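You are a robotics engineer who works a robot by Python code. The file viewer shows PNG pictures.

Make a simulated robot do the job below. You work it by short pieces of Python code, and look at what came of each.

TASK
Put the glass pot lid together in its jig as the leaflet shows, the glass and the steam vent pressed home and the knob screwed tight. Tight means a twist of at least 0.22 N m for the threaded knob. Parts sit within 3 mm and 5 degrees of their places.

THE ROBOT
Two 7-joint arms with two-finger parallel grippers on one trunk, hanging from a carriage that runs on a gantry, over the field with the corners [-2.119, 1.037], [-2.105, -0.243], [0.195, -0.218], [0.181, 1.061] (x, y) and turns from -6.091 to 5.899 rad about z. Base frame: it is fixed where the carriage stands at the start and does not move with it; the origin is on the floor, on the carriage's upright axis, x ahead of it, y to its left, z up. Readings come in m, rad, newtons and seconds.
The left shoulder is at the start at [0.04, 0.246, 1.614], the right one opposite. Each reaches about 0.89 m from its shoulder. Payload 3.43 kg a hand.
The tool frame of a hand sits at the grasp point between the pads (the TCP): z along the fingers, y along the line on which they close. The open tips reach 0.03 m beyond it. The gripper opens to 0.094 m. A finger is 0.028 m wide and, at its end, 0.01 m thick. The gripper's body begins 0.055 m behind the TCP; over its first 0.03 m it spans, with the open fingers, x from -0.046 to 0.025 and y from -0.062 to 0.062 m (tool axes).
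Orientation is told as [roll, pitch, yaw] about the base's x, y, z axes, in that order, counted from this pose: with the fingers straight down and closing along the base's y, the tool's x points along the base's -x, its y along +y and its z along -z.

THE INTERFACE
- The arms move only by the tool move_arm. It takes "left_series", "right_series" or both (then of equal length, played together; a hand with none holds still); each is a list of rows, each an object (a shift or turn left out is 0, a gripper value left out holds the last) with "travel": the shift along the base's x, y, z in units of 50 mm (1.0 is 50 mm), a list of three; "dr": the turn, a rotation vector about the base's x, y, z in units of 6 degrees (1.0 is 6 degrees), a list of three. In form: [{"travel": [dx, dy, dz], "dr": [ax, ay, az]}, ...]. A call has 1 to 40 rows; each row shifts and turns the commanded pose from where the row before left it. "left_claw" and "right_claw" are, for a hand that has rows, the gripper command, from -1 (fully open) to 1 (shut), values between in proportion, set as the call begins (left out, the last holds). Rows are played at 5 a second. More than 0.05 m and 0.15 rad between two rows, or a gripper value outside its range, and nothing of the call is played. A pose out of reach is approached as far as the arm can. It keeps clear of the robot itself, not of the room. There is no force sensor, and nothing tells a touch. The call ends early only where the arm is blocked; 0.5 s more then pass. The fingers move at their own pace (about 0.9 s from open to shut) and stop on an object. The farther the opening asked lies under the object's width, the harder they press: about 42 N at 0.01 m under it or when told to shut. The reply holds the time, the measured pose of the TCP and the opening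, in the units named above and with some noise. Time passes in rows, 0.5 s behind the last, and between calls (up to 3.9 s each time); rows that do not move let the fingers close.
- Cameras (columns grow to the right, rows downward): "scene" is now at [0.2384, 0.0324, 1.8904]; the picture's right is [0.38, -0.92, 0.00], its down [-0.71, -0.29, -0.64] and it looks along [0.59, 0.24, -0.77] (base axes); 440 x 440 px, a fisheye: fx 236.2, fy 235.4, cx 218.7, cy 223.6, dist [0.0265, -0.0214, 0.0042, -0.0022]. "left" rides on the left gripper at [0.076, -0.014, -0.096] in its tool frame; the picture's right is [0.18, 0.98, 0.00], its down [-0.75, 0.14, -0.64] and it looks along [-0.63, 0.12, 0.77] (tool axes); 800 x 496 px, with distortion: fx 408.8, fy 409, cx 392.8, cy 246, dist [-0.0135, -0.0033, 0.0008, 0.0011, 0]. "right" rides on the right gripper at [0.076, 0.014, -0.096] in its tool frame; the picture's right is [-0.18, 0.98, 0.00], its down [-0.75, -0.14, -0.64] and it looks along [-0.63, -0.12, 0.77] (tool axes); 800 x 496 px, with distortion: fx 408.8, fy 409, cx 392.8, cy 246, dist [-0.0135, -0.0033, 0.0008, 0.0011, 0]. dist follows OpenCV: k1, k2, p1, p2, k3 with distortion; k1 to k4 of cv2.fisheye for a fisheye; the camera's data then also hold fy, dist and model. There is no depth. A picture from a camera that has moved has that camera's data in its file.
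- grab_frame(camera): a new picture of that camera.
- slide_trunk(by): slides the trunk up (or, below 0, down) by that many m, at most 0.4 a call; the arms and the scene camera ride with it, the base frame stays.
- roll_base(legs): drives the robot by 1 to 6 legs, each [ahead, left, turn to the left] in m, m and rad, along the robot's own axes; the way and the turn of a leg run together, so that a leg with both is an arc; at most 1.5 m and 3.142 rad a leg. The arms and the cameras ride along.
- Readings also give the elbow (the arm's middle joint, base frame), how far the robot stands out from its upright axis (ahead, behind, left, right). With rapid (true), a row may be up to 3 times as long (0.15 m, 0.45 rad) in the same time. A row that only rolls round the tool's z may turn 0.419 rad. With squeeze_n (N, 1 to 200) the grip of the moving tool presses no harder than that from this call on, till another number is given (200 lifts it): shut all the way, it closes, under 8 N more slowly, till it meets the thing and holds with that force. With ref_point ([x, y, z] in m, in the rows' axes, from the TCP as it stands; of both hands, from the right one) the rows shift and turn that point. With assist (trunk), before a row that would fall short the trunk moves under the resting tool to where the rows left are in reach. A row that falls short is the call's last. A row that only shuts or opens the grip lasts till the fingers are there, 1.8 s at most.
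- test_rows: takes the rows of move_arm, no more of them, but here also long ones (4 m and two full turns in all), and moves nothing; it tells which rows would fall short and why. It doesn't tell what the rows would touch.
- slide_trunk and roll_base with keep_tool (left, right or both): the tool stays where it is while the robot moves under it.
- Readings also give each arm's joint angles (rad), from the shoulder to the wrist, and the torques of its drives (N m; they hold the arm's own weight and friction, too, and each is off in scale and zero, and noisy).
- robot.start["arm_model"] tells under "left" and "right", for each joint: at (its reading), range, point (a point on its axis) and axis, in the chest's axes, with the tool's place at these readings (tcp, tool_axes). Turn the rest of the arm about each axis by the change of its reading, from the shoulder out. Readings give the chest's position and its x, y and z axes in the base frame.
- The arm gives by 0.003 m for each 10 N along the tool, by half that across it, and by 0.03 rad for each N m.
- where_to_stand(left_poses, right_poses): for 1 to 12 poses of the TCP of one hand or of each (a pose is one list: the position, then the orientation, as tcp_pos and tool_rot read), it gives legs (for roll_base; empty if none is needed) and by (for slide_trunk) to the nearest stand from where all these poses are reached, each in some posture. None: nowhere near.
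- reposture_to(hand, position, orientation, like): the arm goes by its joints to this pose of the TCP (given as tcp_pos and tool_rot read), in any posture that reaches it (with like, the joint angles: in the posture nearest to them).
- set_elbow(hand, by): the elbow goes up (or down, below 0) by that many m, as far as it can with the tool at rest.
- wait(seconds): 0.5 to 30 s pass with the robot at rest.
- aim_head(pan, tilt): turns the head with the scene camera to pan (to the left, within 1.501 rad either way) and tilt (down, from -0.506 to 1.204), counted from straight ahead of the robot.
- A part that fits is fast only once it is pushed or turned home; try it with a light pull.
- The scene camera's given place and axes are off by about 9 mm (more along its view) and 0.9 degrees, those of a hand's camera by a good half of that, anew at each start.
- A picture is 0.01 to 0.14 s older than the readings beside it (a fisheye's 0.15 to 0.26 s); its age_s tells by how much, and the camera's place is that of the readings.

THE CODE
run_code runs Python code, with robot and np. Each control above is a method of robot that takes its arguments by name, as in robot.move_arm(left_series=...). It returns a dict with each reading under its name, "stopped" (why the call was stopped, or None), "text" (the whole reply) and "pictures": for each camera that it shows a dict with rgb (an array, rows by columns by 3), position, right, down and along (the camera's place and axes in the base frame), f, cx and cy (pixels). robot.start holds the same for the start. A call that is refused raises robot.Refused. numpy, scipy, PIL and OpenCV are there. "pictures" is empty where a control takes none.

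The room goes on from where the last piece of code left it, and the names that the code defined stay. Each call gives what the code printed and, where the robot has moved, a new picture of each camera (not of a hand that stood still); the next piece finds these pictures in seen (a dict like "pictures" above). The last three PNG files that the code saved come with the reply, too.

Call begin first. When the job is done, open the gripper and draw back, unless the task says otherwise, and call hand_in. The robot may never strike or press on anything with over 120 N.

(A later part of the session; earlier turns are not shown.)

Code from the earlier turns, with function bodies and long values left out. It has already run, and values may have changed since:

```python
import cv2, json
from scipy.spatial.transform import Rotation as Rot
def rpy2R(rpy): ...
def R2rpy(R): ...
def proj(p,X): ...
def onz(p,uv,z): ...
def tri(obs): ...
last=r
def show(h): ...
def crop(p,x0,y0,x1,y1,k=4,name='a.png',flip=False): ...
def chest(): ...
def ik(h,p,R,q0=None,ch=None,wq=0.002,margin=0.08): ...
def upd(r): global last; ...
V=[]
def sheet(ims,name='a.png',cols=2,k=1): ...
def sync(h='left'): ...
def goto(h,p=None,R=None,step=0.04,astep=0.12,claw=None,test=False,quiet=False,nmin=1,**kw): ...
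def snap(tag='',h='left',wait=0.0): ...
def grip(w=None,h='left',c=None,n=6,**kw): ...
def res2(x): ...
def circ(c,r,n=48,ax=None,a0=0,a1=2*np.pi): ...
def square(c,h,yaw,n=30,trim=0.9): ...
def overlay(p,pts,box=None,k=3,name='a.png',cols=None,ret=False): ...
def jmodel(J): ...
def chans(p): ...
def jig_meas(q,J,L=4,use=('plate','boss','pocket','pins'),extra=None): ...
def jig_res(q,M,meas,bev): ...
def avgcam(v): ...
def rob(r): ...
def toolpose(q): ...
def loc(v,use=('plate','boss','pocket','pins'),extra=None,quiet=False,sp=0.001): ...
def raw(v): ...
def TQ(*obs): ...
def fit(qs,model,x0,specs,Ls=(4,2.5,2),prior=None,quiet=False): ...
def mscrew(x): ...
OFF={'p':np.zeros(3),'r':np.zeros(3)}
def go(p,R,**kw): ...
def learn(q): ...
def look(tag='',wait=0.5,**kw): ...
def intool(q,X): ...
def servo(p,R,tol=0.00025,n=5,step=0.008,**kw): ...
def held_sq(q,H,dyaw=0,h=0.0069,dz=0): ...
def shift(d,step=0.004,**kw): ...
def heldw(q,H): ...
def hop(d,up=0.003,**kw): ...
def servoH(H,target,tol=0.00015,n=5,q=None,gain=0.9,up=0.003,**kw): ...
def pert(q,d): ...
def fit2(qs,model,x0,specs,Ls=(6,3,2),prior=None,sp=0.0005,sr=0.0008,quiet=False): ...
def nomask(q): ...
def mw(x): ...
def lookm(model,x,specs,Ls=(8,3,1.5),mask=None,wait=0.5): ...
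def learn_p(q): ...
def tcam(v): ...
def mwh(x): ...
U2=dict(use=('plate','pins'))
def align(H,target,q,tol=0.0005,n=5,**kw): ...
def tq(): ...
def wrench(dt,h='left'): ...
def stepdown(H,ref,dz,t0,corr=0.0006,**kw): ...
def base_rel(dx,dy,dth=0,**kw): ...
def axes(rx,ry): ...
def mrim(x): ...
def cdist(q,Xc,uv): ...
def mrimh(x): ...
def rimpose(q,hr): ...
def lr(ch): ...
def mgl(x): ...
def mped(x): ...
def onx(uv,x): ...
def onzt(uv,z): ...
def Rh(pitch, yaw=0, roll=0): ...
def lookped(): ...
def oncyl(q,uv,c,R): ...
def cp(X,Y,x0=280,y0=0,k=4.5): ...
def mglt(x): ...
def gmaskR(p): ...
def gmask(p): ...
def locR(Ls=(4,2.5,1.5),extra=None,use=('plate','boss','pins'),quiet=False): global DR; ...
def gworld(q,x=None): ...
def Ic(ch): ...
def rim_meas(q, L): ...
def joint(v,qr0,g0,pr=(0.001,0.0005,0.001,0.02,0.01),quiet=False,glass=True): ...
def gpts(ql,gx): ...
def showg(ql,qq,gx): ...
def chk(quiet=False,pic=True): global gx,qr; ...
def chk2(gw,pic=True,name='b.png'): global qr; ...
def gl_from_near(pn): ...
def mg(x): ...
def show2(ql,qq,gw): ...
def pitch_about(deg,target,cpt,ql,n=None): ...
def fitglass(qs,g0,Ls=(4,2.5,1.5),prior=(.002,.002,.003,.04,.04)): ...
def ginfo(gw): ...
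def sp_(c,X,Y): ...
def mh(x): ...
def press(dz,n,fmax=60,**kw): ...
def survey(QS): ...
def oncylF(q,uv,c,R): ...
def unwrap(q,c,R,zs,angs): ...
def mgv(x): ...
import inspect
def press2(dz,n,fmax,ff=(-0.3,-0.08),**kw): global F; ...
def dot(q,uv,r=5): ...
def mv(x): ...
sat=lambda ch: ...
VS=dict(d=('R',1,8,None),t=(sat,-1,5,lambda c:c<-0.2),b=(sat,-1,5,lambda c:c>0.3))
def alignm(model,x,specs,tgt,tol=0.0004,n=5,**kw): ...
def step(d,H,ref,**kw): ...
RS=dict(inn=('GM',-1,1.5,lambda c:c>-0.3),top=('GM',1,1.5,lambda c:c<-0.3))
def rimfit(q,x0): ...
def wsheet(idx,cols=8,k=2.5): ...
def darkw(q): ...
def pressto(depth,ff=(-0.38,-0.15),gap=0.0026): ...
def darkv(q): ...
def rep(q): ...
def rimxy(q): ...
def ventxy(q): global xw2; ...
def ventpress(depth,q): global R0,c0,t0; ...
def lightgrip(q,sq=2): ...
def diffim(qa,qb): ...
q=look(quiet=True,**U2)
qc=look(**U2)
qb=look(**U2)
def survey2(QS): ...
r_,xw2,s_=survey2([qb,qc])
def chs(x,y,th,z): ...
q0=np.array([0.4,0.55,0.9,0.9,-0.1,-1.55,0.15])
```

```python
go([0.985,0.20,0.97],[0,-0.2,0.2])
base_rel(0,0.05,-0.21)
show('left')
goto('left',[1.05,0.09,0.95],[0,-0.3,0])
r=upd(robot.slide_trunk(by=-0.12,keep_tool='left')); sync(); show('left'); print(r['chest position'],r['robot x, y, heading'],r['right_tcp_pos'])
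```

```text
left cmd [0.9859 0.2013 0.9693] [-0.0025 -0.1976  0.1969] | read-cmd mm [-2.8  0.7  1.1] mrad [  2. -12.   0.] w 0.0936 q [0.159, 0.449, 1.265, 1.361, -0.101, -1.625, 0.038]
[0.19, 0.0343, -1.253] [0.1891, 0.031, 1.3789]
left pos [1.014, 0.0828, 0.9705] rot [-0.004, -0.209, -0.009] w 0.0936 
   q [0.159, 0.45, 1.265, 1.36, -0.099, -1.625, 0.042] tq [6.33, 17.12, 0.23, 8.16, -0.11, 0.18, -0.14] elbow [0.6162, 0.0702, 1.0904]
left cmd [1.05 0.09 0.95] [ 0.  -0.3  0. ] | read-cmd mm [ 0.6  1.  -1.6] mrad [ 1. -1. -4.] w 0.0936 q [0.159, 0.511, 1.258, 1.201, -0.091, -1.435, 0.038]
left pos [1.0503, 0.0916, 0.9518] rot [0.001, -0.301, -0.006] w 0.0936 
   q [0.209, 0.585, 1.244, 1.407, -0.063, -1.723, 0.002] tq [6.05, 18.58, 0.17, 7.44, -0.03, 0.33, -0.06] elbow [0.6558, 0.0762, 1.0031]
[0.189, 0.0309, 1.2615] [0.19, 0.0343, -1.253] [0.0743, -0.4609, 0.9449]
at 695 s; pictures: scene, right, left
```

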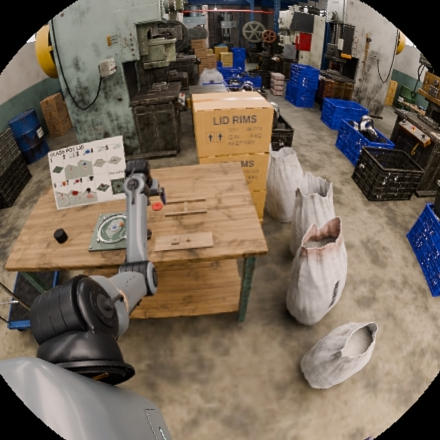

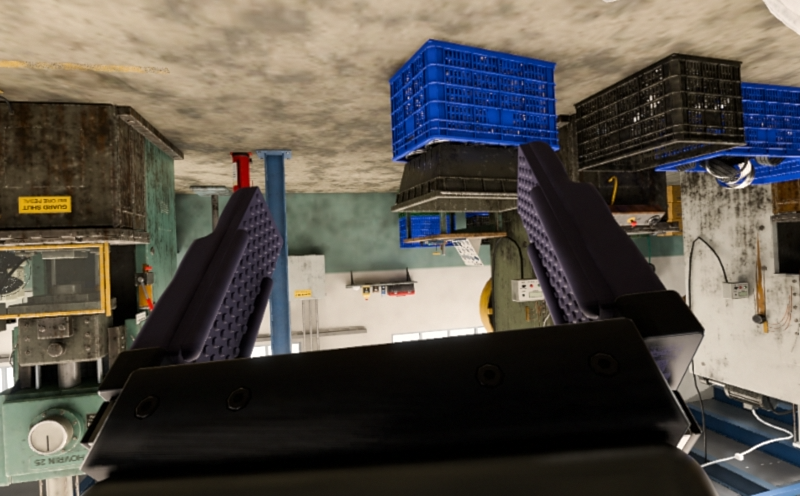

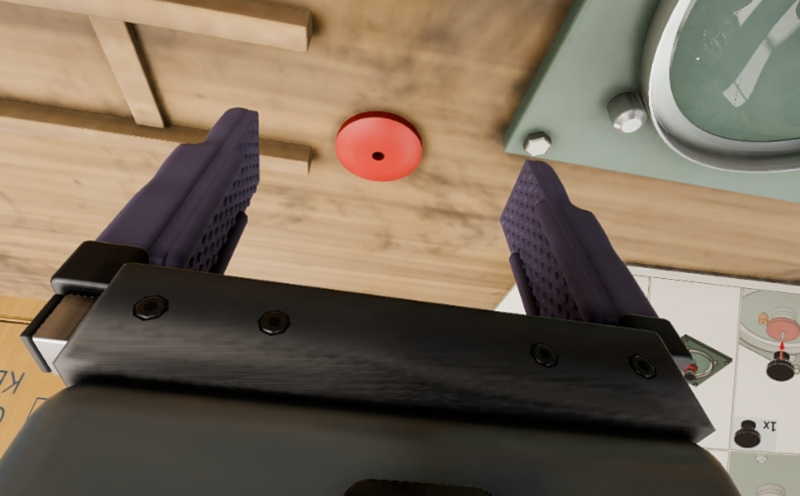

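```python
QD=[raw(snap('disc',wait=0.5))]
def Ryp(yaw,pit,roll=0): return Rot.from_euler('y',pit).as_matrix()@rpy2R([roll,0,yaw])
for p,R in [([1.09,0.09,0.92],Ryp(0,-0.15)),([1.095,0.075,0.922],Ryp(0.9,-0.15)),([1.095,0.10,0.922],Ryp(-0.9,-0.15))]:
    goto('left',p,R); QD.append(raw(snap('disc',wait=0.5)))
ims=[]
for qq in QD:
    c=proj(qq,[1.117,0.09,0.855]).astype(int); print(c); c[1]=max(c[1],75)
    ims.append(overlay(qq,[],(c[0]-90,c[1]-70,c[0]+90,c[1]+70),k=4,ret=True))
sheet(ims,cols=2)
```

```text
left cmd [1.09 0.09 0.92] [-0.   -0.15  0.  ] | read-cmd mm [ 0.8  0.8 -1.3] mrad [-1. -1.  8.] w 0.0936 q [0.298, 0.778, 1.171, 0.983, -0.052, -1.653, 0.017]
left cmd [1.095 0.075 0.922] [-0.1178 -0.093   0.9055] | read-cmd mm [ 0.4 -1.1 -1.8] mrad [3. 2. 5.] w 0.0936 q [0.374, 0.799, 1.023, 0.913, 0.384, -1.635, 0.578]
left cmd [1.095 0.1   0.922] [ 0.1178 -0.093  -0.9055] | read-cmd mm [-1.7  0.4 -0.9] mrad [ 2. -5.  8.] w 0.0936 q [0.278, 0.827, 1.26, 0.92, -0.468, -1.634, -0.543]
[377 151]
[382 158]
[385 164]
[391 159]
at 703 s; pictures: scene, left, a.png
```

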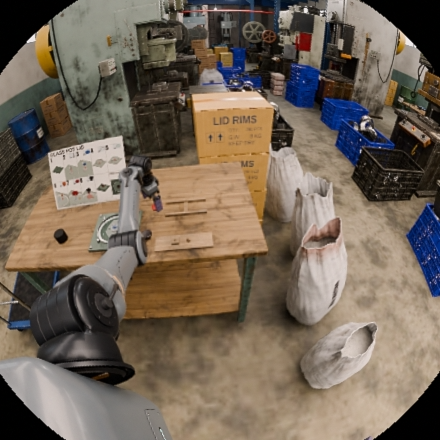

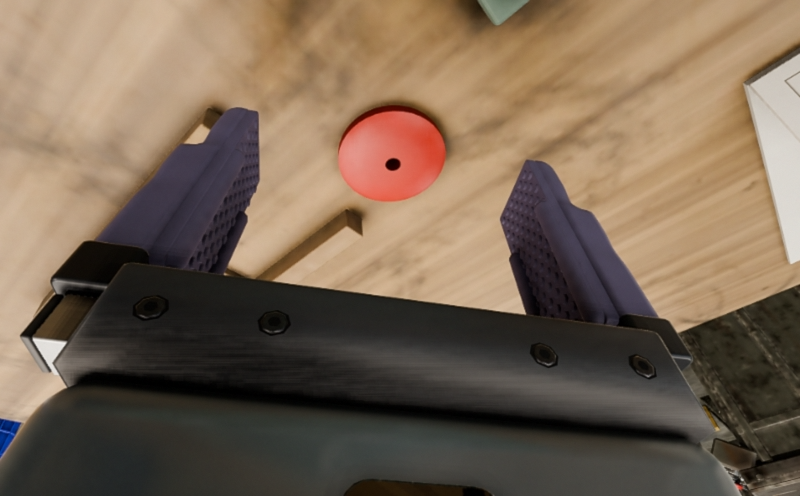

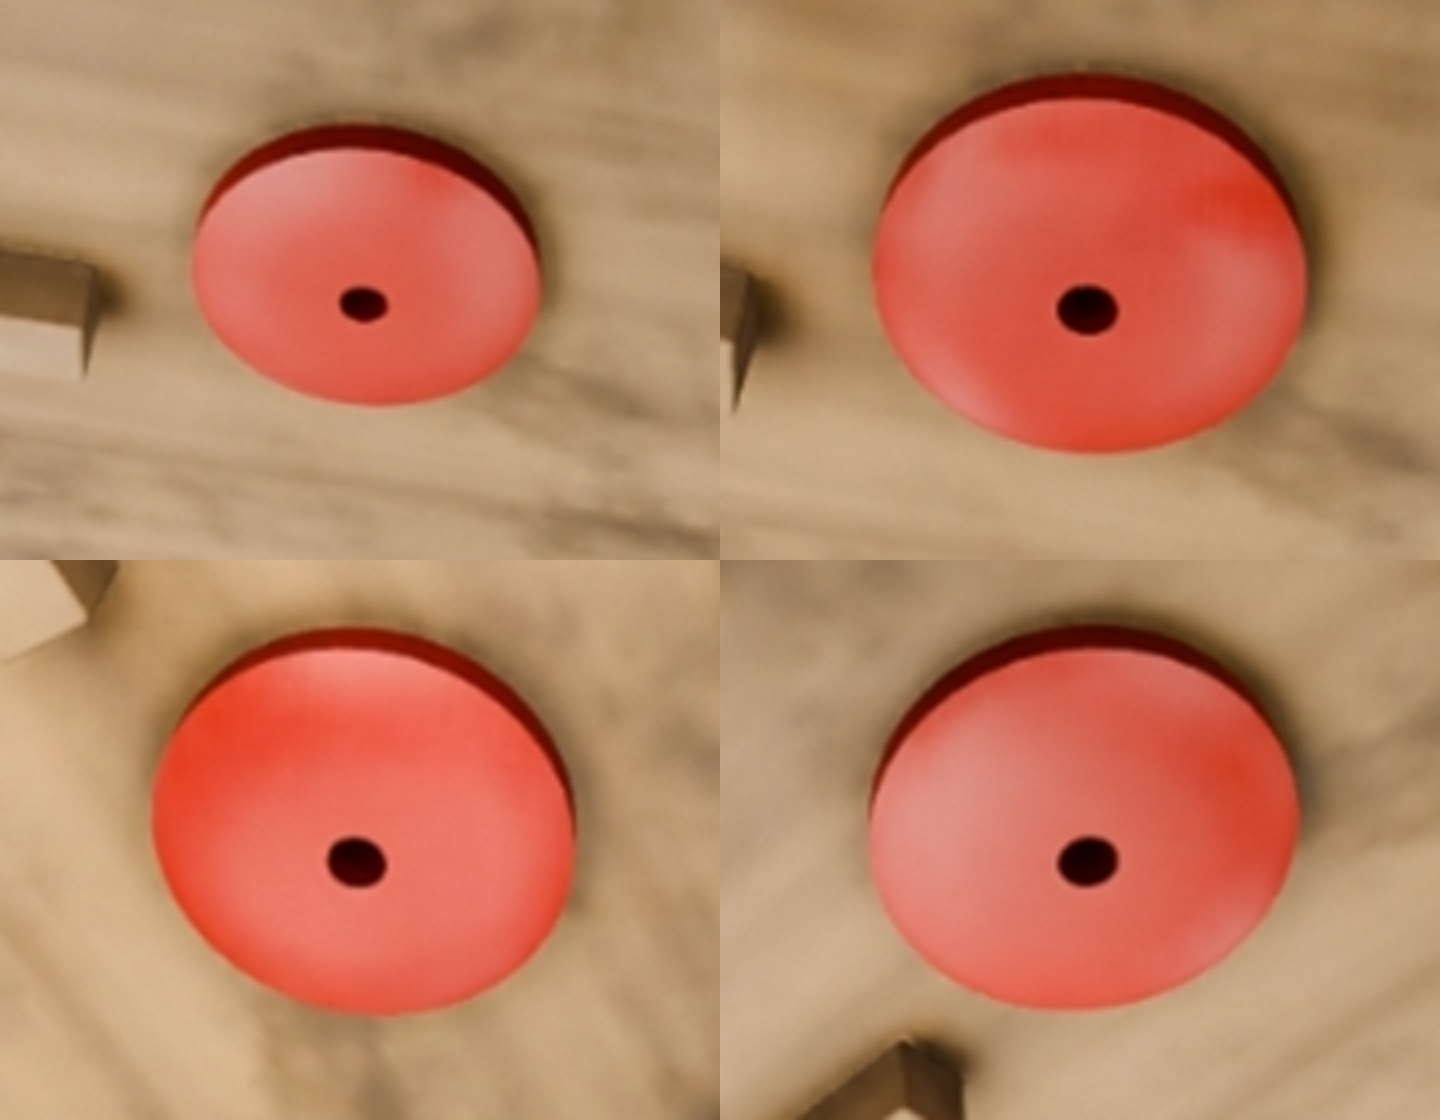

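```python
def md(x): # x,y,zbottom,R,hedge,rh,hcentre
    return dict(h=circ([x[0],x[1],x[2]+x[6]],x[5],16),t=circ([x[0],x[1],x[2]+x[4]],x[3],60),t2=circ([x[0],x[1],x[2]+x[4]],x[3],60),b=circ(x[:3],x[3],60))
DS=dict(h=('R',1,8,None),t=(sat,-1,5,lambda c:c<-0.3),t2=('R',-1,8,lambda c:c>0.6),b=('G',1,4,lambda c:c>0.6))
cs=[(377,151),(382,158),(385,164),(391,159)]; px=[(363,304),(1087-720,310),(357,862-560),(1088-720,862-560)]
obs=[(qq,np.array(c)-[90,70]+(np.array(p)+0.5)/4-0.5) for qq,c,p in zip(QD,cs,px)]
X,e=tri(obs); print(X,e)
xd,QDf=fit2(QD,md,[X[0],X[1],X[2]-0.007,0.0245,0.004,0.0034,0.007],DS,Ls=(5,3,1.5),sp=0.001,sr=0.001)
ims=[]
for qq in QDf:
    c=proj(qq,[1.117,0.09,0.855]).astype(int); M=md(xd)
    ims.append(overlay(qq,[M['t'][0],M['b'][0],M['h'][0]],(c[0]-90,c[1]-70,c[0]+90,c[1]+70),k=4,ret=True))
sheet(ims,cols=2)
print('batten end base',onz(QDf[3],[346,209],xd[2]),onz(QDf[3],[361,215],xd[2]),onz(QDf[0],[310,147],xd[2]))
qj=loc(V[-4],**U2); print(qj['T'][0]-QDf[0]['T'][0], qj['T'][0]-QD[0]['T'][0])
```

```text
[1.1175 0.0903 0.8583] [array([0.4, 0.1]), array([-1., -1.]), array([-0. ,  0.6]), array([0.4, 0.2])]
fit [1.11753 0.09041 0.85011 0.02516 0.00506 0.0034  0.00813] sd [1.06 0.52 1.44 0.21 0.1  0.04 0.12] n 317 rms 0.19
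batten end base [1.1276 0.0508 0.8501] [1.1364 0.0535 0.8501] [1.1274 0.0508 0.8501]
loc d [ 0.   0.7 -0.4  1.3  0.5 -1.3] n [33, 15, 12] rms 0.35 TCP [1.0496 0.0917 0.9494] [ 0.003  -0.2943 -0.0064]
[ 0.      0.0004 -0.0005] [-0.      0.0007 -0.0004]
at 703 s; pictures: a.png
```

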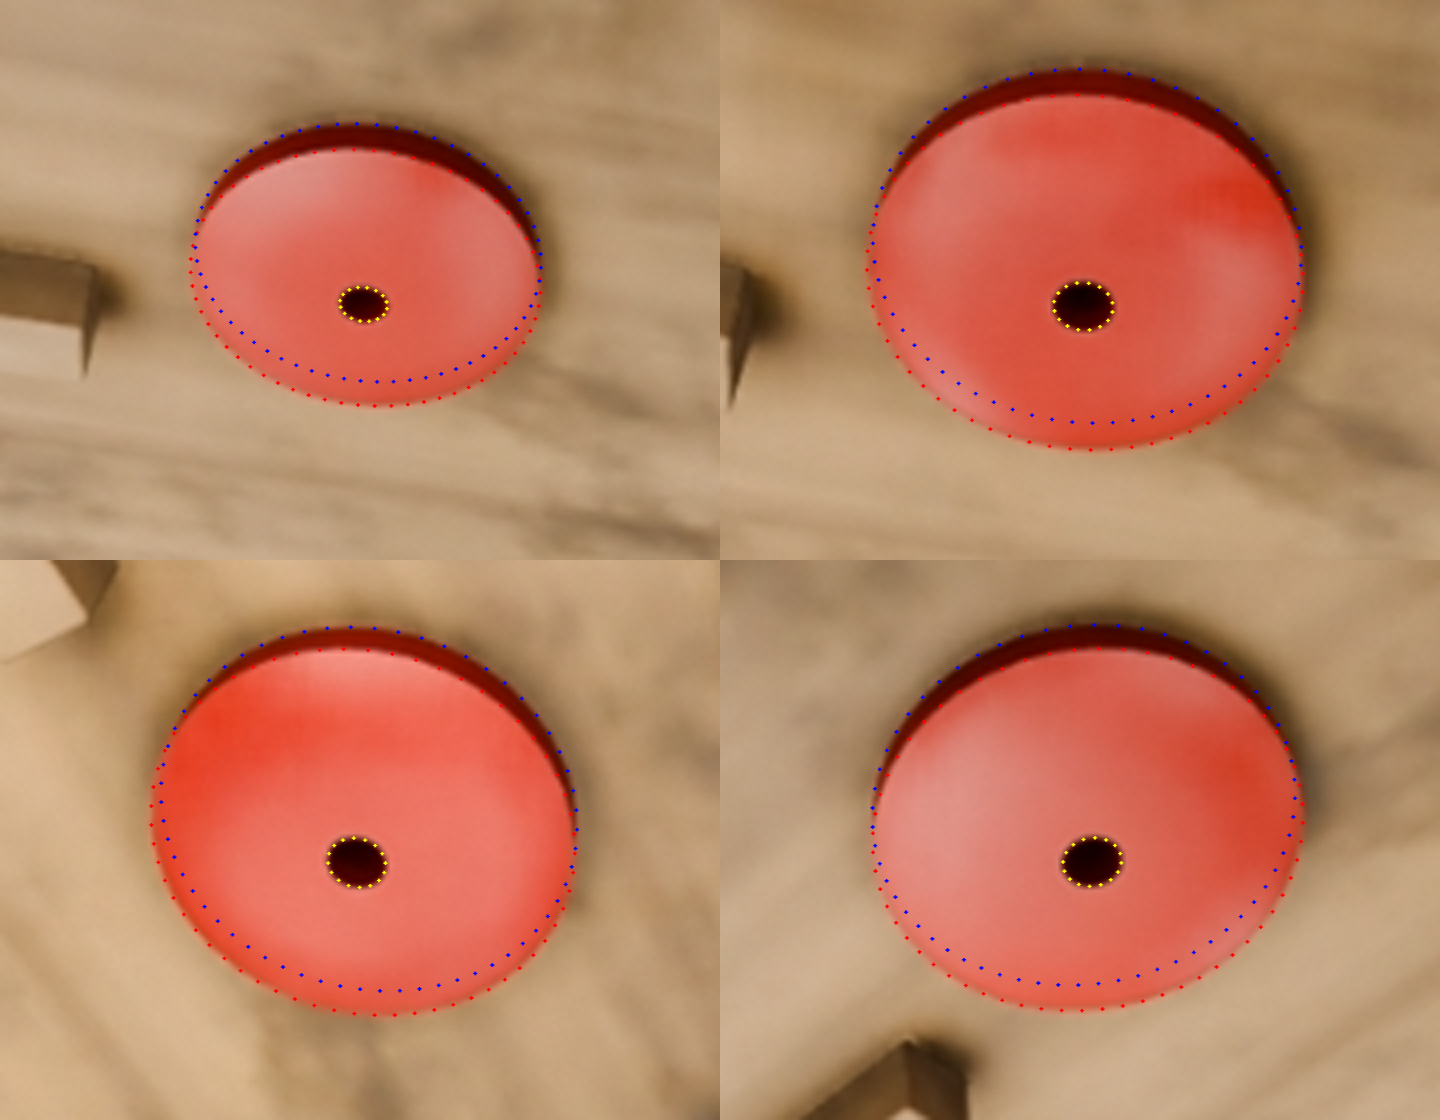

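```python
x1,_=fit2([qj],md,np.r_[xd[:2],0.8503,xd[3:]],DS,Ls=(4,2,1.5),sp=1e-5,sr=1e-5,prior=[.003,.003,1e-5,.001,.001,.001,.001])
xd=np.array([xd[0],xd[1],0.8503,0.5*(x1[3]+xd[3]),0.005,0.0034,0.008]); print(xd)
Rg=rpy2R([0,-0.12,-0.4]); Pg=np.array([xd[0],xd[1],0.852])-Rg@np.array([0.004,0,0.03]); print(Pg)
OFF['p']=np.zeros(3); OFF['r']=np.zeros(3)
goto('left',Pg+[-0.008,0.002,0.03],Rg); grip(w=0.060)
goto('left',Pg,Rg,test=True)
q=lookm(md,xd,DS); print(q['T'][0],OFF)
go(Pg+[0,0,0.014],Rg,step=0.008); q=lookm(md,xd,DS,mask='none'); print(q['T'][0]-Pg,np.degrees(R2rpy(q['T'][1])))
```

```text
fit [1.11684 0.09076 0.8503  0.02507 0.005   0.00331 0.0081 ] sd [0.13 0.07 0.01 0.07 0.15 0.08 0.18] n 88 rms 0.13
[1.1175 0.0904 0.8503 0.0251 0.005  0.0034 0.008 ]
[1.1176 0.0904 0.8823]
left cmd [1.1096 0.0924 0.9123] [-0.   -0.12 -0.4 ] | read-cmd mm [-0.8 -0.5 -1.8] mrad [ 1. -2.  9.] w 0.0936 q [0.361, 0.894, 1.185, 0.744, -0.201, -1.578, -0.278]
width 0.0595
every row is in reach
[1.1092 0.0929 0.9106] {'p': array([ 0.0003, -0.0005,  0.0017]), 'r': array([0., 0., 0.])}
left cmd [1.1179 0.0899 0.898 ] [-0.   -0.12 -0.4 ] | read-cmd mm [-0.8  0.2 -2.1] mrad [ 3. -1.  6.] w 0.0595 q [0.389, 0.935, 1.147, 0.621, -0.187, -1.501, -0.284]
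[-0.0007  0.0006  0.0143] [  0.1922  -6.5487 -22.6071]
at 709 s; pictures: scene, left
```

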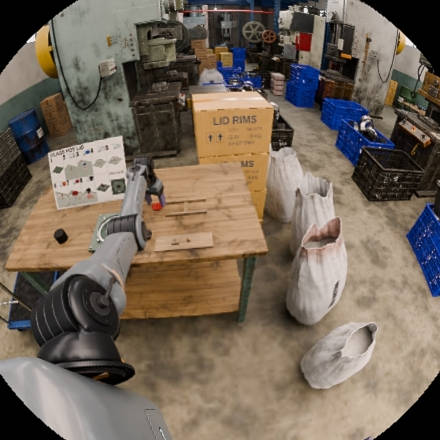

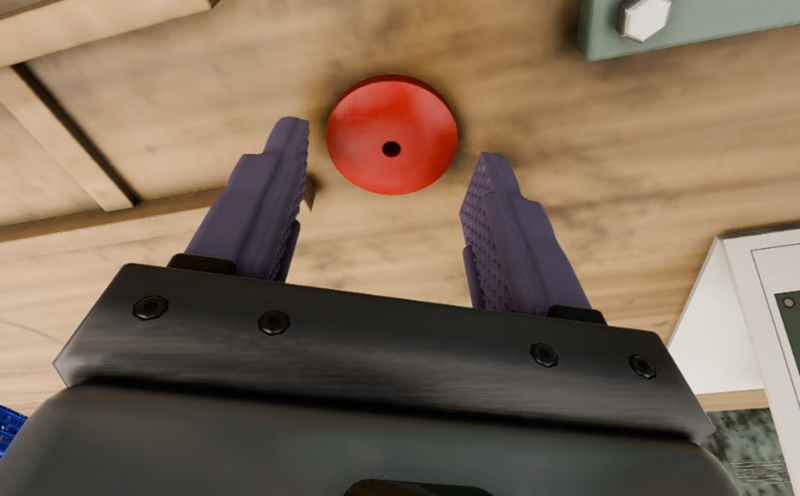

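```python
t0=tq()
go(Pg+[0,0,0.003],Rg,step=0.005)
q=alignm(md,xd,DS,Pg,tol=0.0007,n=4,mask='none',Ls=(5,3,1.5)); print(wrench(tq()-t0)[:3].round(1))
M=md(xd); c=proj(q,xd[:3]).astype(int); overlay(q,[M['t'][0],M['b'][0],M['h'][0]],(c[0]-130,c[1]-85,c[0]+130,c[1]+85),k=5)
```

```text
left cmd [1.1186 0.0893 0.8866] [-0.   -0.12 -0.4 ] | read-cmd mm [-2.  -0.1 -1.3] mrad [ 3. -2.  6.] w 0.0595 q [0.398, 0.948, 1.131, 0.565, -0.178, -1.457, -0.288]
 err mm [ 0.74 -0.56  3.21] deg [  0.2   -6.55 -22.58] true-cmd [-0.26  0.54 -1.16]
 err mm [-0.27 -0.51  0.05] deg [  0.18  -6.59 -22.61] true-cmd [-0.54  0.31 -1.11]
[-0.4  0.  -0.3]
at 711 s; pictures: scene, left, a.png
```

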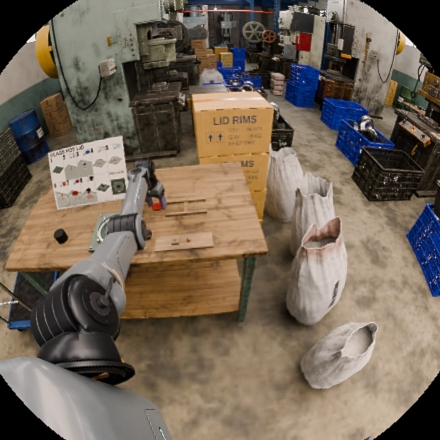

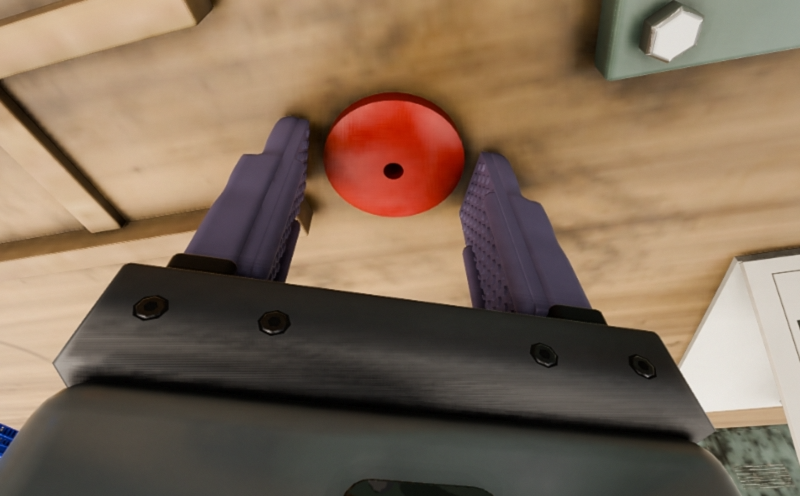

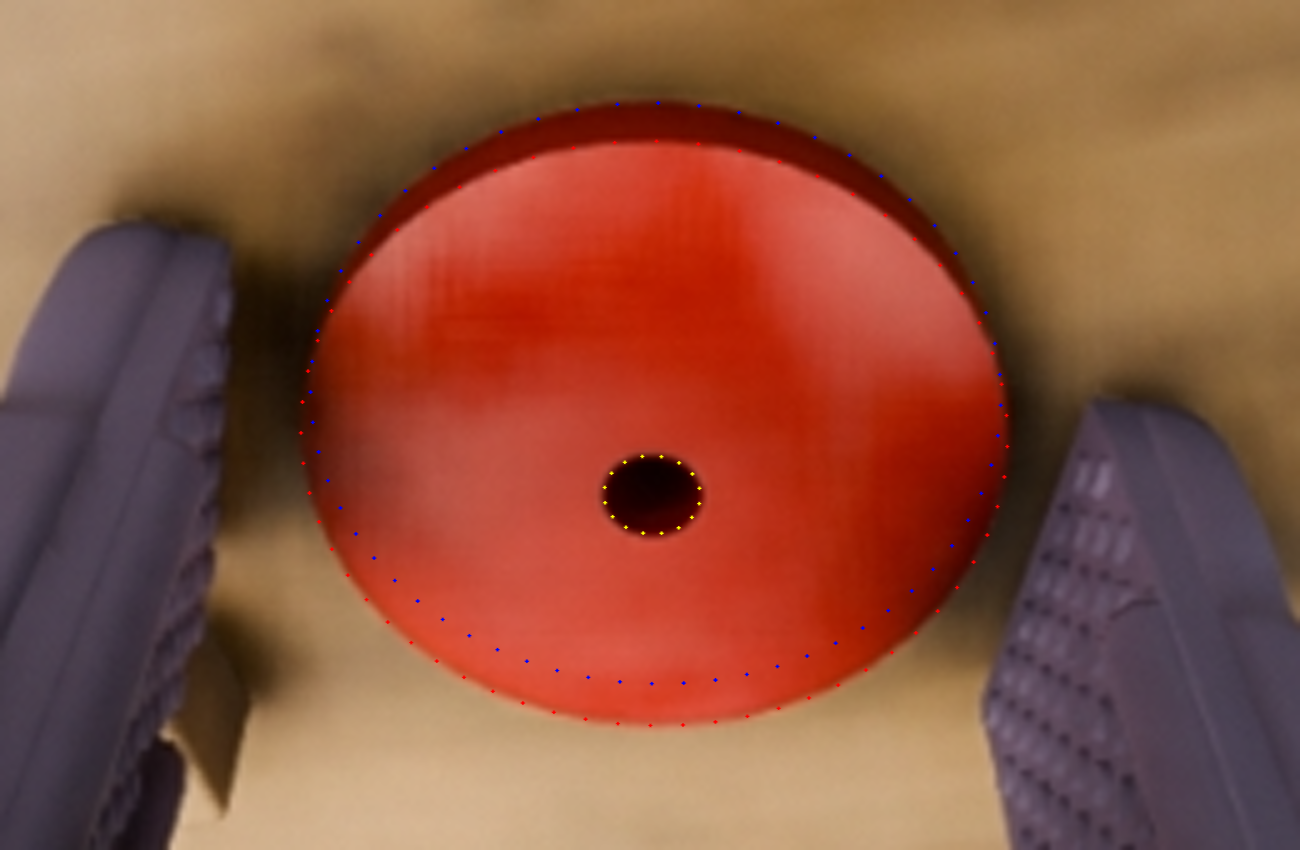

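```python
qpre=q; Hd0=intool(q,xd[:3]); Ad0=q['T'][1].T  # disc axes in tool
grip(w=0.054,n=4); grip(c=1,n=9,squeeze_n=15)
shift([-0.001,0,0.004],step=0.002); shift([-0.015,0,0.026],step=0.008)
qh=raw(snap('dh',wait=0.5)); print(last['left_grip_width'])
def mdh(x):
    A=Rot.from_rotvec([x[3],x[4],0]).as_matrix()@Ad0; n=A[:,2]; c=np.array(x[:3])
    return dict(h=circ(c+n*0.0081,0.0035,16,ax=A),t=circ(c+n*0.005,xd[3],60,ax=A),t2=circ(c+n*0.005,xd[3],60,ax=A),b=circ(c,xd[3],60,ax=A))
def fitheld(v,x0):
    qt=tcam(v); nomask(qt); m=qt['mask'].astype(np.uint8)
    cv2.fillPoly(m,[np.array([(200,300),(240,140),(290,110),(326,115),(322,180),(300,300)],np.int32),np.array([(462,150),(490,140),(600,300),(450,300),(445,205)],np.int32)],1); qt['mask']=m>0
    S=dict(h=('R',1,8,None),t=(sat,-1,5,lambda c:c<-0.3),t2=('R',-1,8,lambda c:c>0.6),b=('G',1,4,lambda c:c>0.6))
    x,_=fit2([qt],mdh,x0,S,Ls=(4,2.5,1.5),sp=1e-6,sr=1e-6,prior=[.002,.002,.0005,.05,.05]); return x,qt
Hx,qt=fitheld(qh,np.r_[Hd0,0,0]); print(Hd0,Hx)
M=mdh(Hx); c=proj(qt,Hx[:3]).astype(int); overlay(qt,[M['t'][0],M['b'][0],M['h'][0]],(c[0]-130,c[1]-85,c[0]+130,c[1]+85),k=5)
```

```text
width 0.0538
width 0.0478
0.0478
fit [ 0.00396 -0.00012  0.03178  0.00746  0.0011 ] sd [0.18 0.06 0.31 5.01 5.02] n 75 rms 0.36
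[0.004  0.0005 0.0318] [ 0.004  -0.0001  0.0318  0.0075  0.0011]
at 718 s; pictures: scene, left, a.png
```

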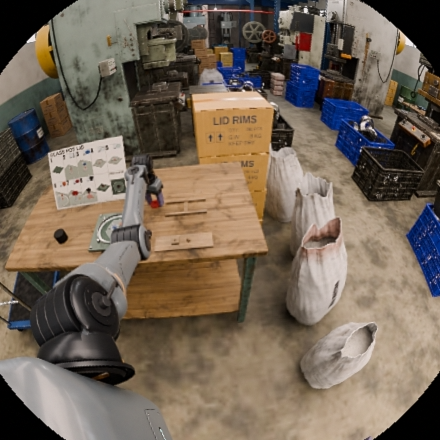

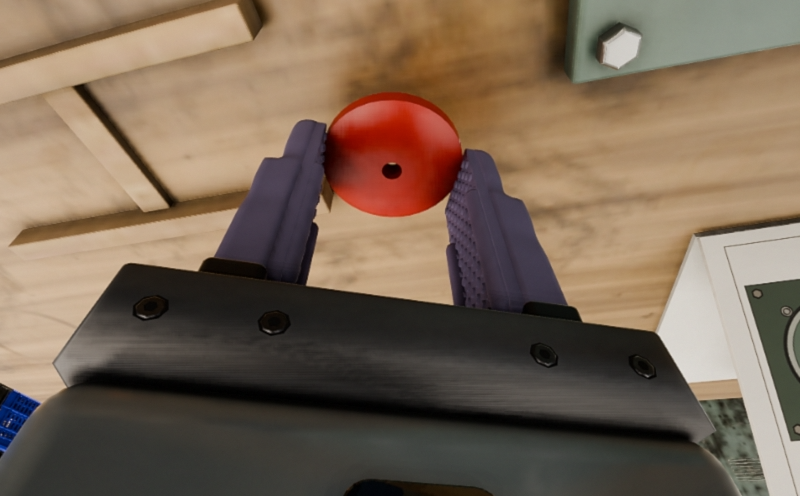

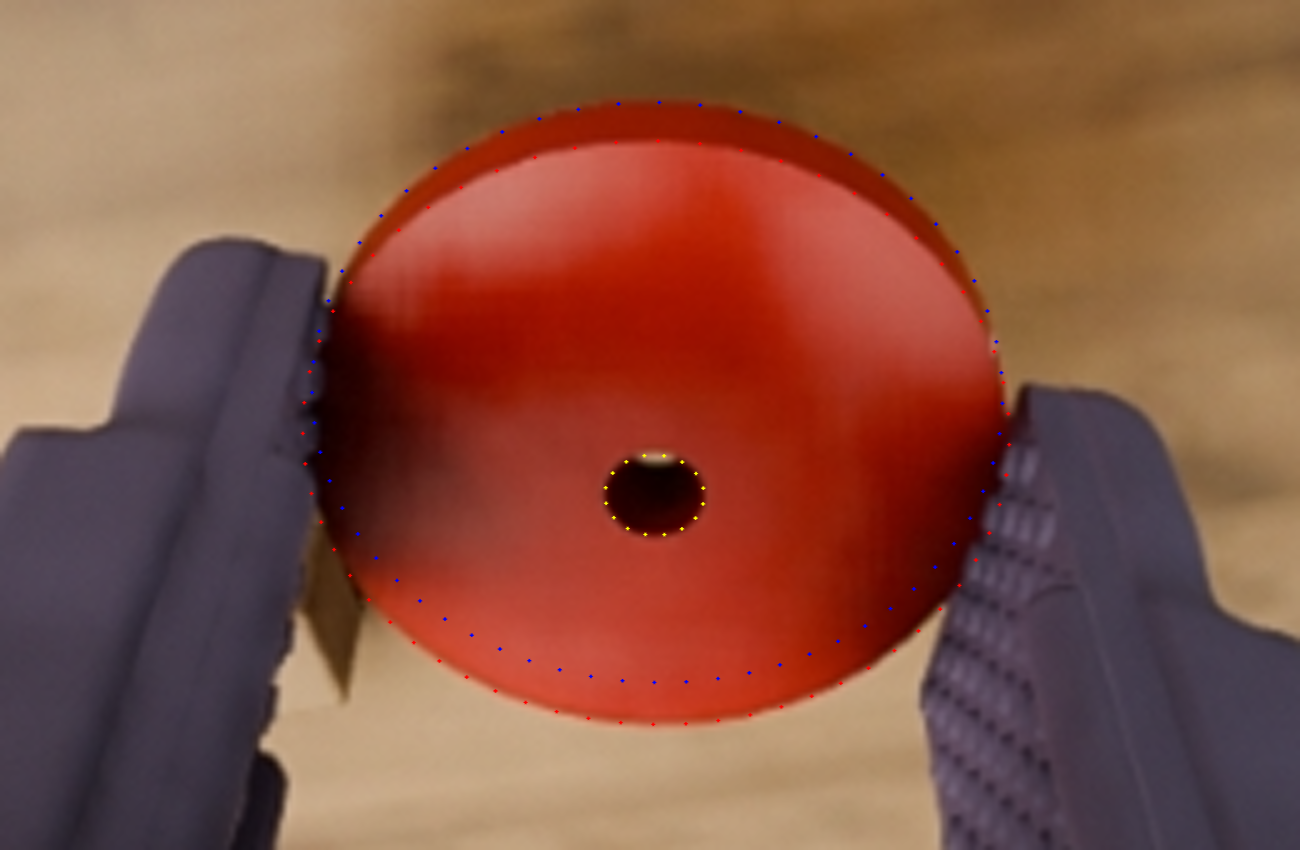

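```python
goto('left',[1.055,0.095,0.925],Rg,step=0.02)
r=upd(robot.slide_trunk(by=0.12,keep_tool='left')); sync(); show('left'); print(r['chest position'])
HD=Hx[:3].copy(); HD[1]=-0.0001
Rd=rpy2R([0.0,-0.115,-1.35]); tg=np.array([s_[0],s_[1],s_[2]])
OFF['p']=np.zeros(3); OFF['r']=np.zeros(3)
goto('left',[1.02,0.14,0.955],rpy2R([0,-0.115,-0.9]),step=0.02)
go(tg+[0,0,0.02]-Rd@HD,Rd,step=0.02); q=look(**U2); print(heldw(q,HD)-tg)
Hx2,qt=fitheld(q,Hx); print(Hx2)
```

```text
left cmd [1.055 0.095 0.925] [-0.   -0.12 -0.4 ] | read-cmd mm [-0.4 -0.1 -1.7] mrad [ 3. -5.  7.] w 0.0478 q [0.257, 0.681, 1.22, 1.175, 0.093, -1.785, -0.534]
left pos [1.0545, 0.0948, 0.9231] rot [0.005, -0.121, -0.394] w 0.0478 
   q [0.262, 0.641, 1.25, 0.913, 0.14, -1.485, -0.602] tq [6.31, 19.72, -0.44, 8.41, -0.12, -0.05, -0.1] elbow [0.6725, 0.0704, 1.131]
[0.1881, 0.0312, 1.3765]
left cmd [1.02  0.14  0.955] [ 0.    -0.115 -0.9  ] | read-cmd mm [-0.2  1.9 -0.4] mrad [4. 3. 2.] w 0.0478 q [0.185, 0.581, 1.45, 1.134, -0.147, -1.682, -0.976]
left cmd [0.9891 0.2606 0.9511] [ 0.    -0.115 -1.35 ] | read-cmd mm [-1.7  1.5 -0.2] mrad [-4.  8. -6.] w 0.0478 q [0.038, 0.667, 1.791, 1.023, -0.424, -1.724, -1.426]
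loc d [-0.2 -0.2 -0.1  2.7 -0.4 -1.4] n [70, 0, 24] rms 0.27 TCP [0.9872 0.2627 0.9498] [-0.0066 -0.1054 -1.3546]
[-0.0022  0.0024  0.0187]
fit [ 0.0037  -0.00006  0.03204  0.00459 -0.00557] sd [0.18 0.06 0.31 4.87 5.06] n 75 rms 0.33
[ 0.0037 -0.0001  0.032   0.0046 -0.0056]
at 726 s; pictures: scene, right, left
```

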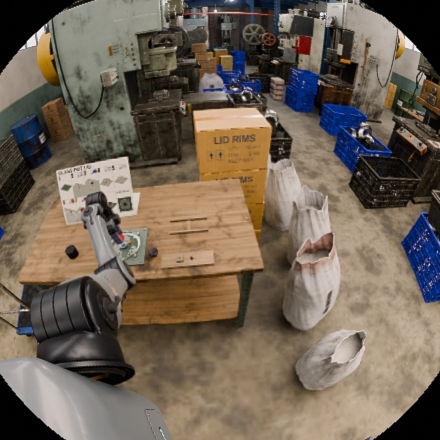

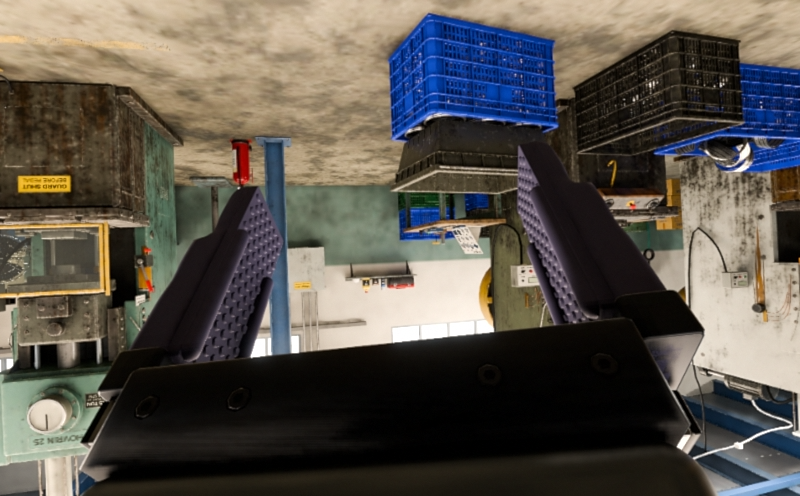

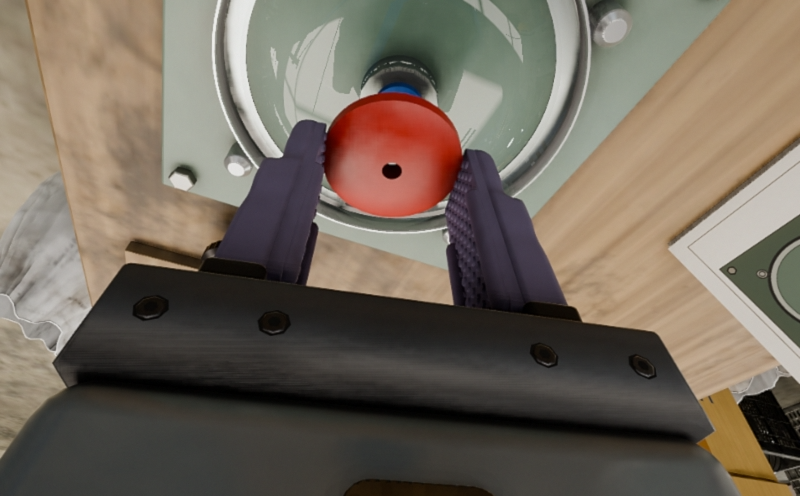

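```python
HD=np.array([0.00385,-0.0001,0.0319])
go(tg+[0,0,0.005]-Rd@HD,Rd,step=0.006); q=look(quiet=True,**U2)
q=align(HD,tg+[0,0,0.002],q,tol=0.0005,n=5,**U2)
t0=tq(); off0=q['T'][0]-q['cmd'][0]; e=heldw(q,HD)-tg
hu=dot(q,proj(tcam(q),Hx[:3]+Ad0[:,2]*0.008),r=12)
for i in range(4):
    q,e,g=step(np.r_[np.clip(-e[:2]*0.5,-0.0004,0.0004),-0.0015],HD,tg,**U2)
    if g[2]>0.002: break
Hx3,qt=fitheld(q,Hx)
crop(q,280,70,520,240,k=5)
```

```text
left cmd [0.991  0.2586 0.9375] [ 0.0066 -0.1246 -1.3455] | read-cmd mm [-2.1  1.4 -1.5] mrad [ 6.  8. -0.] w 0.0478 q [0.03, 0.663, 1.778, 0.988, -0.414, -1.676, -1.417]
 err mm [ 0.64 -0.05  3.61] deg [  0.1   -6.22 -77.16] true-cmd [-1.25  1.84 -0.65]
 err mm [ 0.34 -0.77 -0.45] deg [  0.11  -6.2  -77.15] true-cmd [-0.91  1.08 -1.1 ]
 err mm [0.46 0.33 0.51] deg [  0.11  -6.22 -77.16] true-cmd [-0.63  1.42 -0.36]
 e [0.5  0.3  0.74] give [ 0.28  0.12 -0.27] F [ 0.  -0.1  0.3] w 0.0478
 e [ 0.35 -0.81 -0.4 ] give [ 0.38 -0.82  0.09] F [ 0.5 -0.2  0.2] w 0.0478
 e [-0.64 -0.72 -2.17] give [-0.45 -1.14 -0.18] F [-0.9 -0.   0.3] w 0.0478
 e [ 0.59  0.15 -3.19] give [ 0.47 -0.64  0.3 ] F [1.1 0.2 0.2] w 0.0478
fit [ 0.00376 -0.00007  0.03199  0.00502 -0.00467] sd [0.18 0.06 0.32 5.1  5.21] n 74 rms 0.39
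at 734 s; pictures: scene, left, a.png
```

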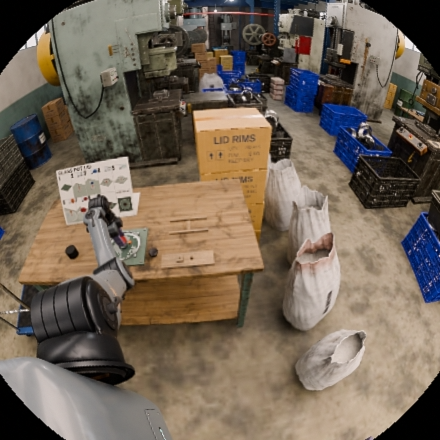

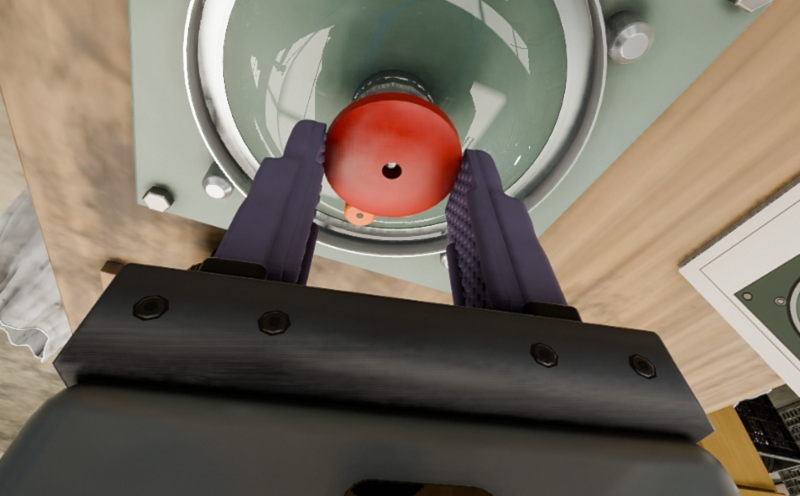

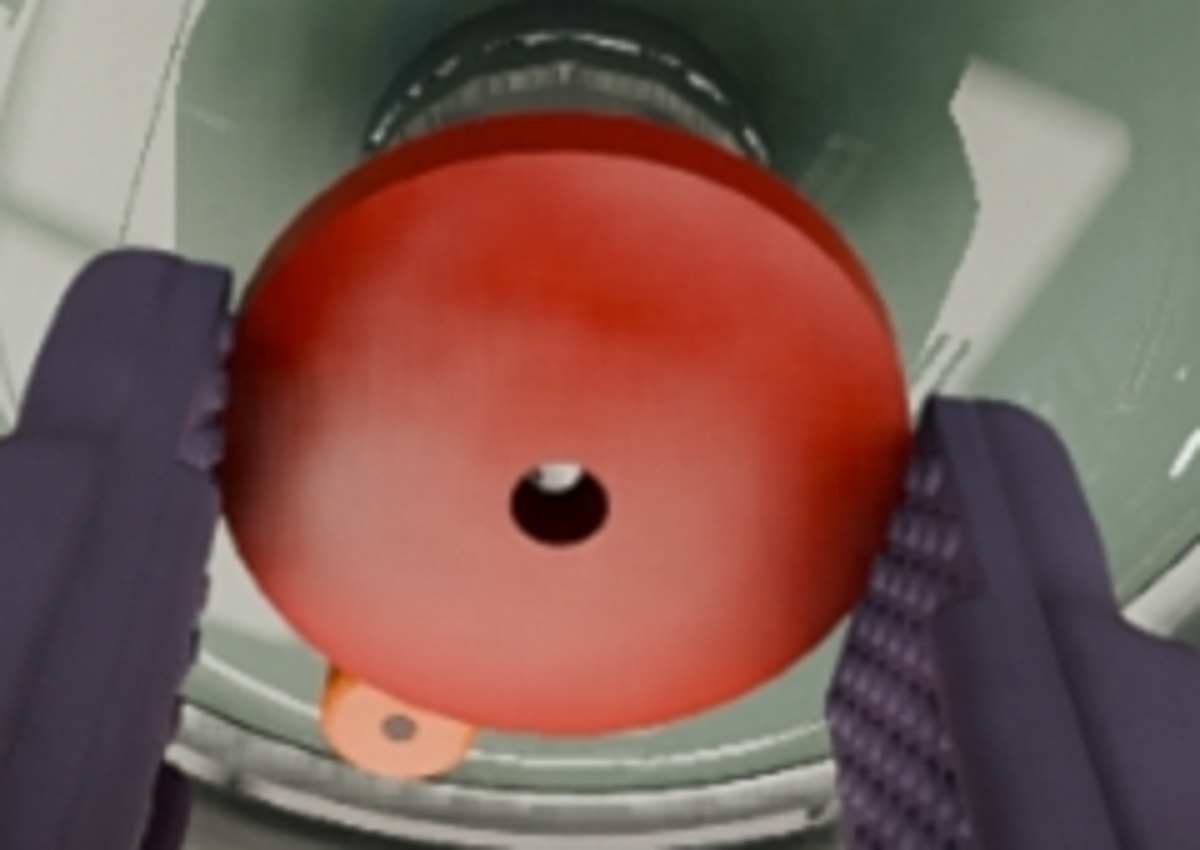

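```python
tg2=np.array([0.9892,0.2604,0.8819]); e=heldw(q,HD)-tg2
for i in range(12):
    dz=min(0.003,max(0.0008,e[2]-0.001))
    q,e,g=step(np.r_[np.clip(-e[:2]*0.5,-0.0004,0.0004),-dz],HD,tg2,**U2)
    if g[2]>0.0018 or e[2]<0.0004: break
Hx3,qt=fitheld(q,Hx)
```

```text
e [ 0.25  0.2  10.88] give [ 0.48 -0.53  0.19] F [ 0.2 -0.2  0.1] w 0.0478
 e [0.2  0.1  7.55] give [ 0.56 -0.53 -0.14] F [ 0.6 -0.   0.2] w 0.0478
 e [0.2  0.07 4.48] give [ 0.67 -0.52 -0.22] F [ 0.7  0.1 -0.1] w 0.0478
 e [-0.9   0.07  1.55] give [-0.33 -0.5  -0.15] F [ 0.3 -0.3  0.2] w 0.0478
 e [0.09 0.97 1.16] give [0.03 0.5  0.27] F [ 0.8 -0.1  0.2] w 0.0476
 e [-0.07  0.68  0.02] give [-0.07  0.61 -0.07] F [-0.1 -0.3  0.8] w 0.0473
fit [ 0.00286 -0.00004  0.03243  0.00592 -0.0064 ] sd [0.2  0.07 0.36 5.06 5.67] n 68 rms 0.47
at 741 s; pictures: scene, left
```

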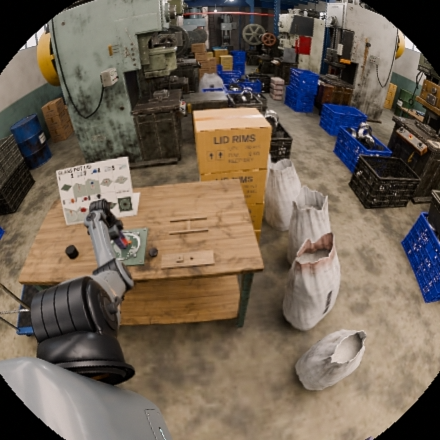

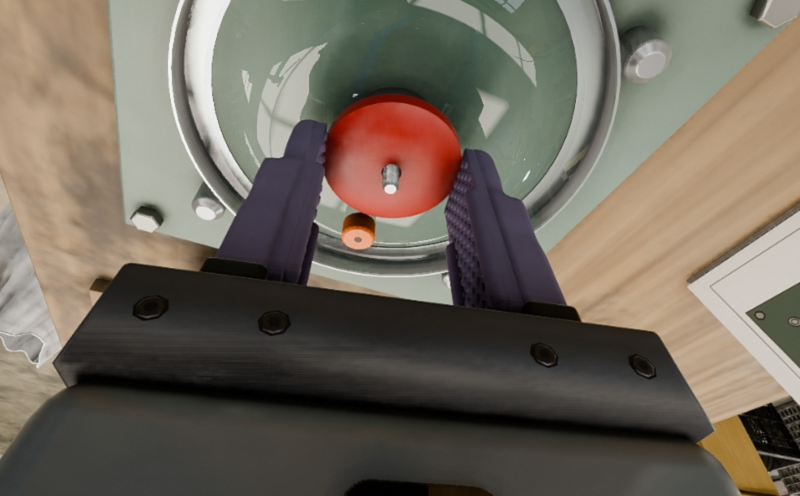

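```python
grip(w=0.058,n=7); shift([0,0,0.004],step=0.002); shift([0,0,0.028],step=0.01); grip(c=-1,squeeze_n=200)
q=look(quiet=True,**U2)
go([0.98,0.26,0.945],[0,0,-1.3]); qc=look(**U2)
go([0.975,0.215,0.95],[0,0,1.2]); qb=look(**U2)
r_,xw2,s_=survey2([qb,qc])
xdd,_=fit2([qb,qc],md,np.r_[tg2,xd[3:]],DS,Ls=(4,2,1.5),sp=1e-4,sr=2e-4,prior=[.003,.003,.003,1e-4,1e-4,1e-4,1e-4])
```

```text
width 0.0588
width 0.0938
left cmd [0.9802 0.2578 0.9461] [-0.0021 -0.0122 -1.2976] | read-cmd mm [-1.4  1.9  0.4] mrad [3. 5. 1.] w 0.0938 q [0.0, 0.614, 1.684, 1.091, -0.389, -1.721, -1.323]
loc d [ 0.3 -0.1 -0.7  2.8 -0.2 -1.8] n [51, 0, 24] rms 0.30 TCP [0.9798 0.2602 0.9457] [-0.0052 -0.0018 -1.299 ]
left cmd [0.9755 0.2126 0.9504] [-0.0087  0.0065  1.2014] | read-cmd mm [ 1.  -1.3 -0.9] mrad [-1. -5.  5.] w 0.0938 q [0.023, 0.595, 1.307, 1.129, 0.799, -1.759, 0.312]
loc d [-0.9 -0.1 -0.  -0.9  0.7 -0.5] n [28, 0, 15] rms 0.27 TCP [0.9756 0.2107 0.9496] [-0.0118  0.0134  1.1996]
fit [ 0.98935  0.26053  0.86282 -0.00525 -0.00304  0.0808   0.01059  0.06986 -0.00062] sd [0.1  0.11 0.29 3.98 3.99 0.08 0.1  0.07 0.1 ] n 79 rms 0.36
fit [0.99028 0.22345 0.89058 0.00688 0.00895 0.00142 0.00079] sd [0.09 0.1  0.16 0.01 0.01 0.01 0.01] n 103 rms 0.31
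fit [0.98909 0.26052 0.89926 0.00197] sd [0.1  0.1  0.16 0.03] n 64 rms 0.20
azimuth -88.56589067681901 dist 0.03709090561271849
fit [0.98917 0.26073 0.88233 0.02502 0.00495 0.00362 0.00798] sd [0.09 0.09 0.18 0.03 0.09 0.05 0.09] n 153 rms 0.48
at 753 s; pictures: scene, left, a.png
```

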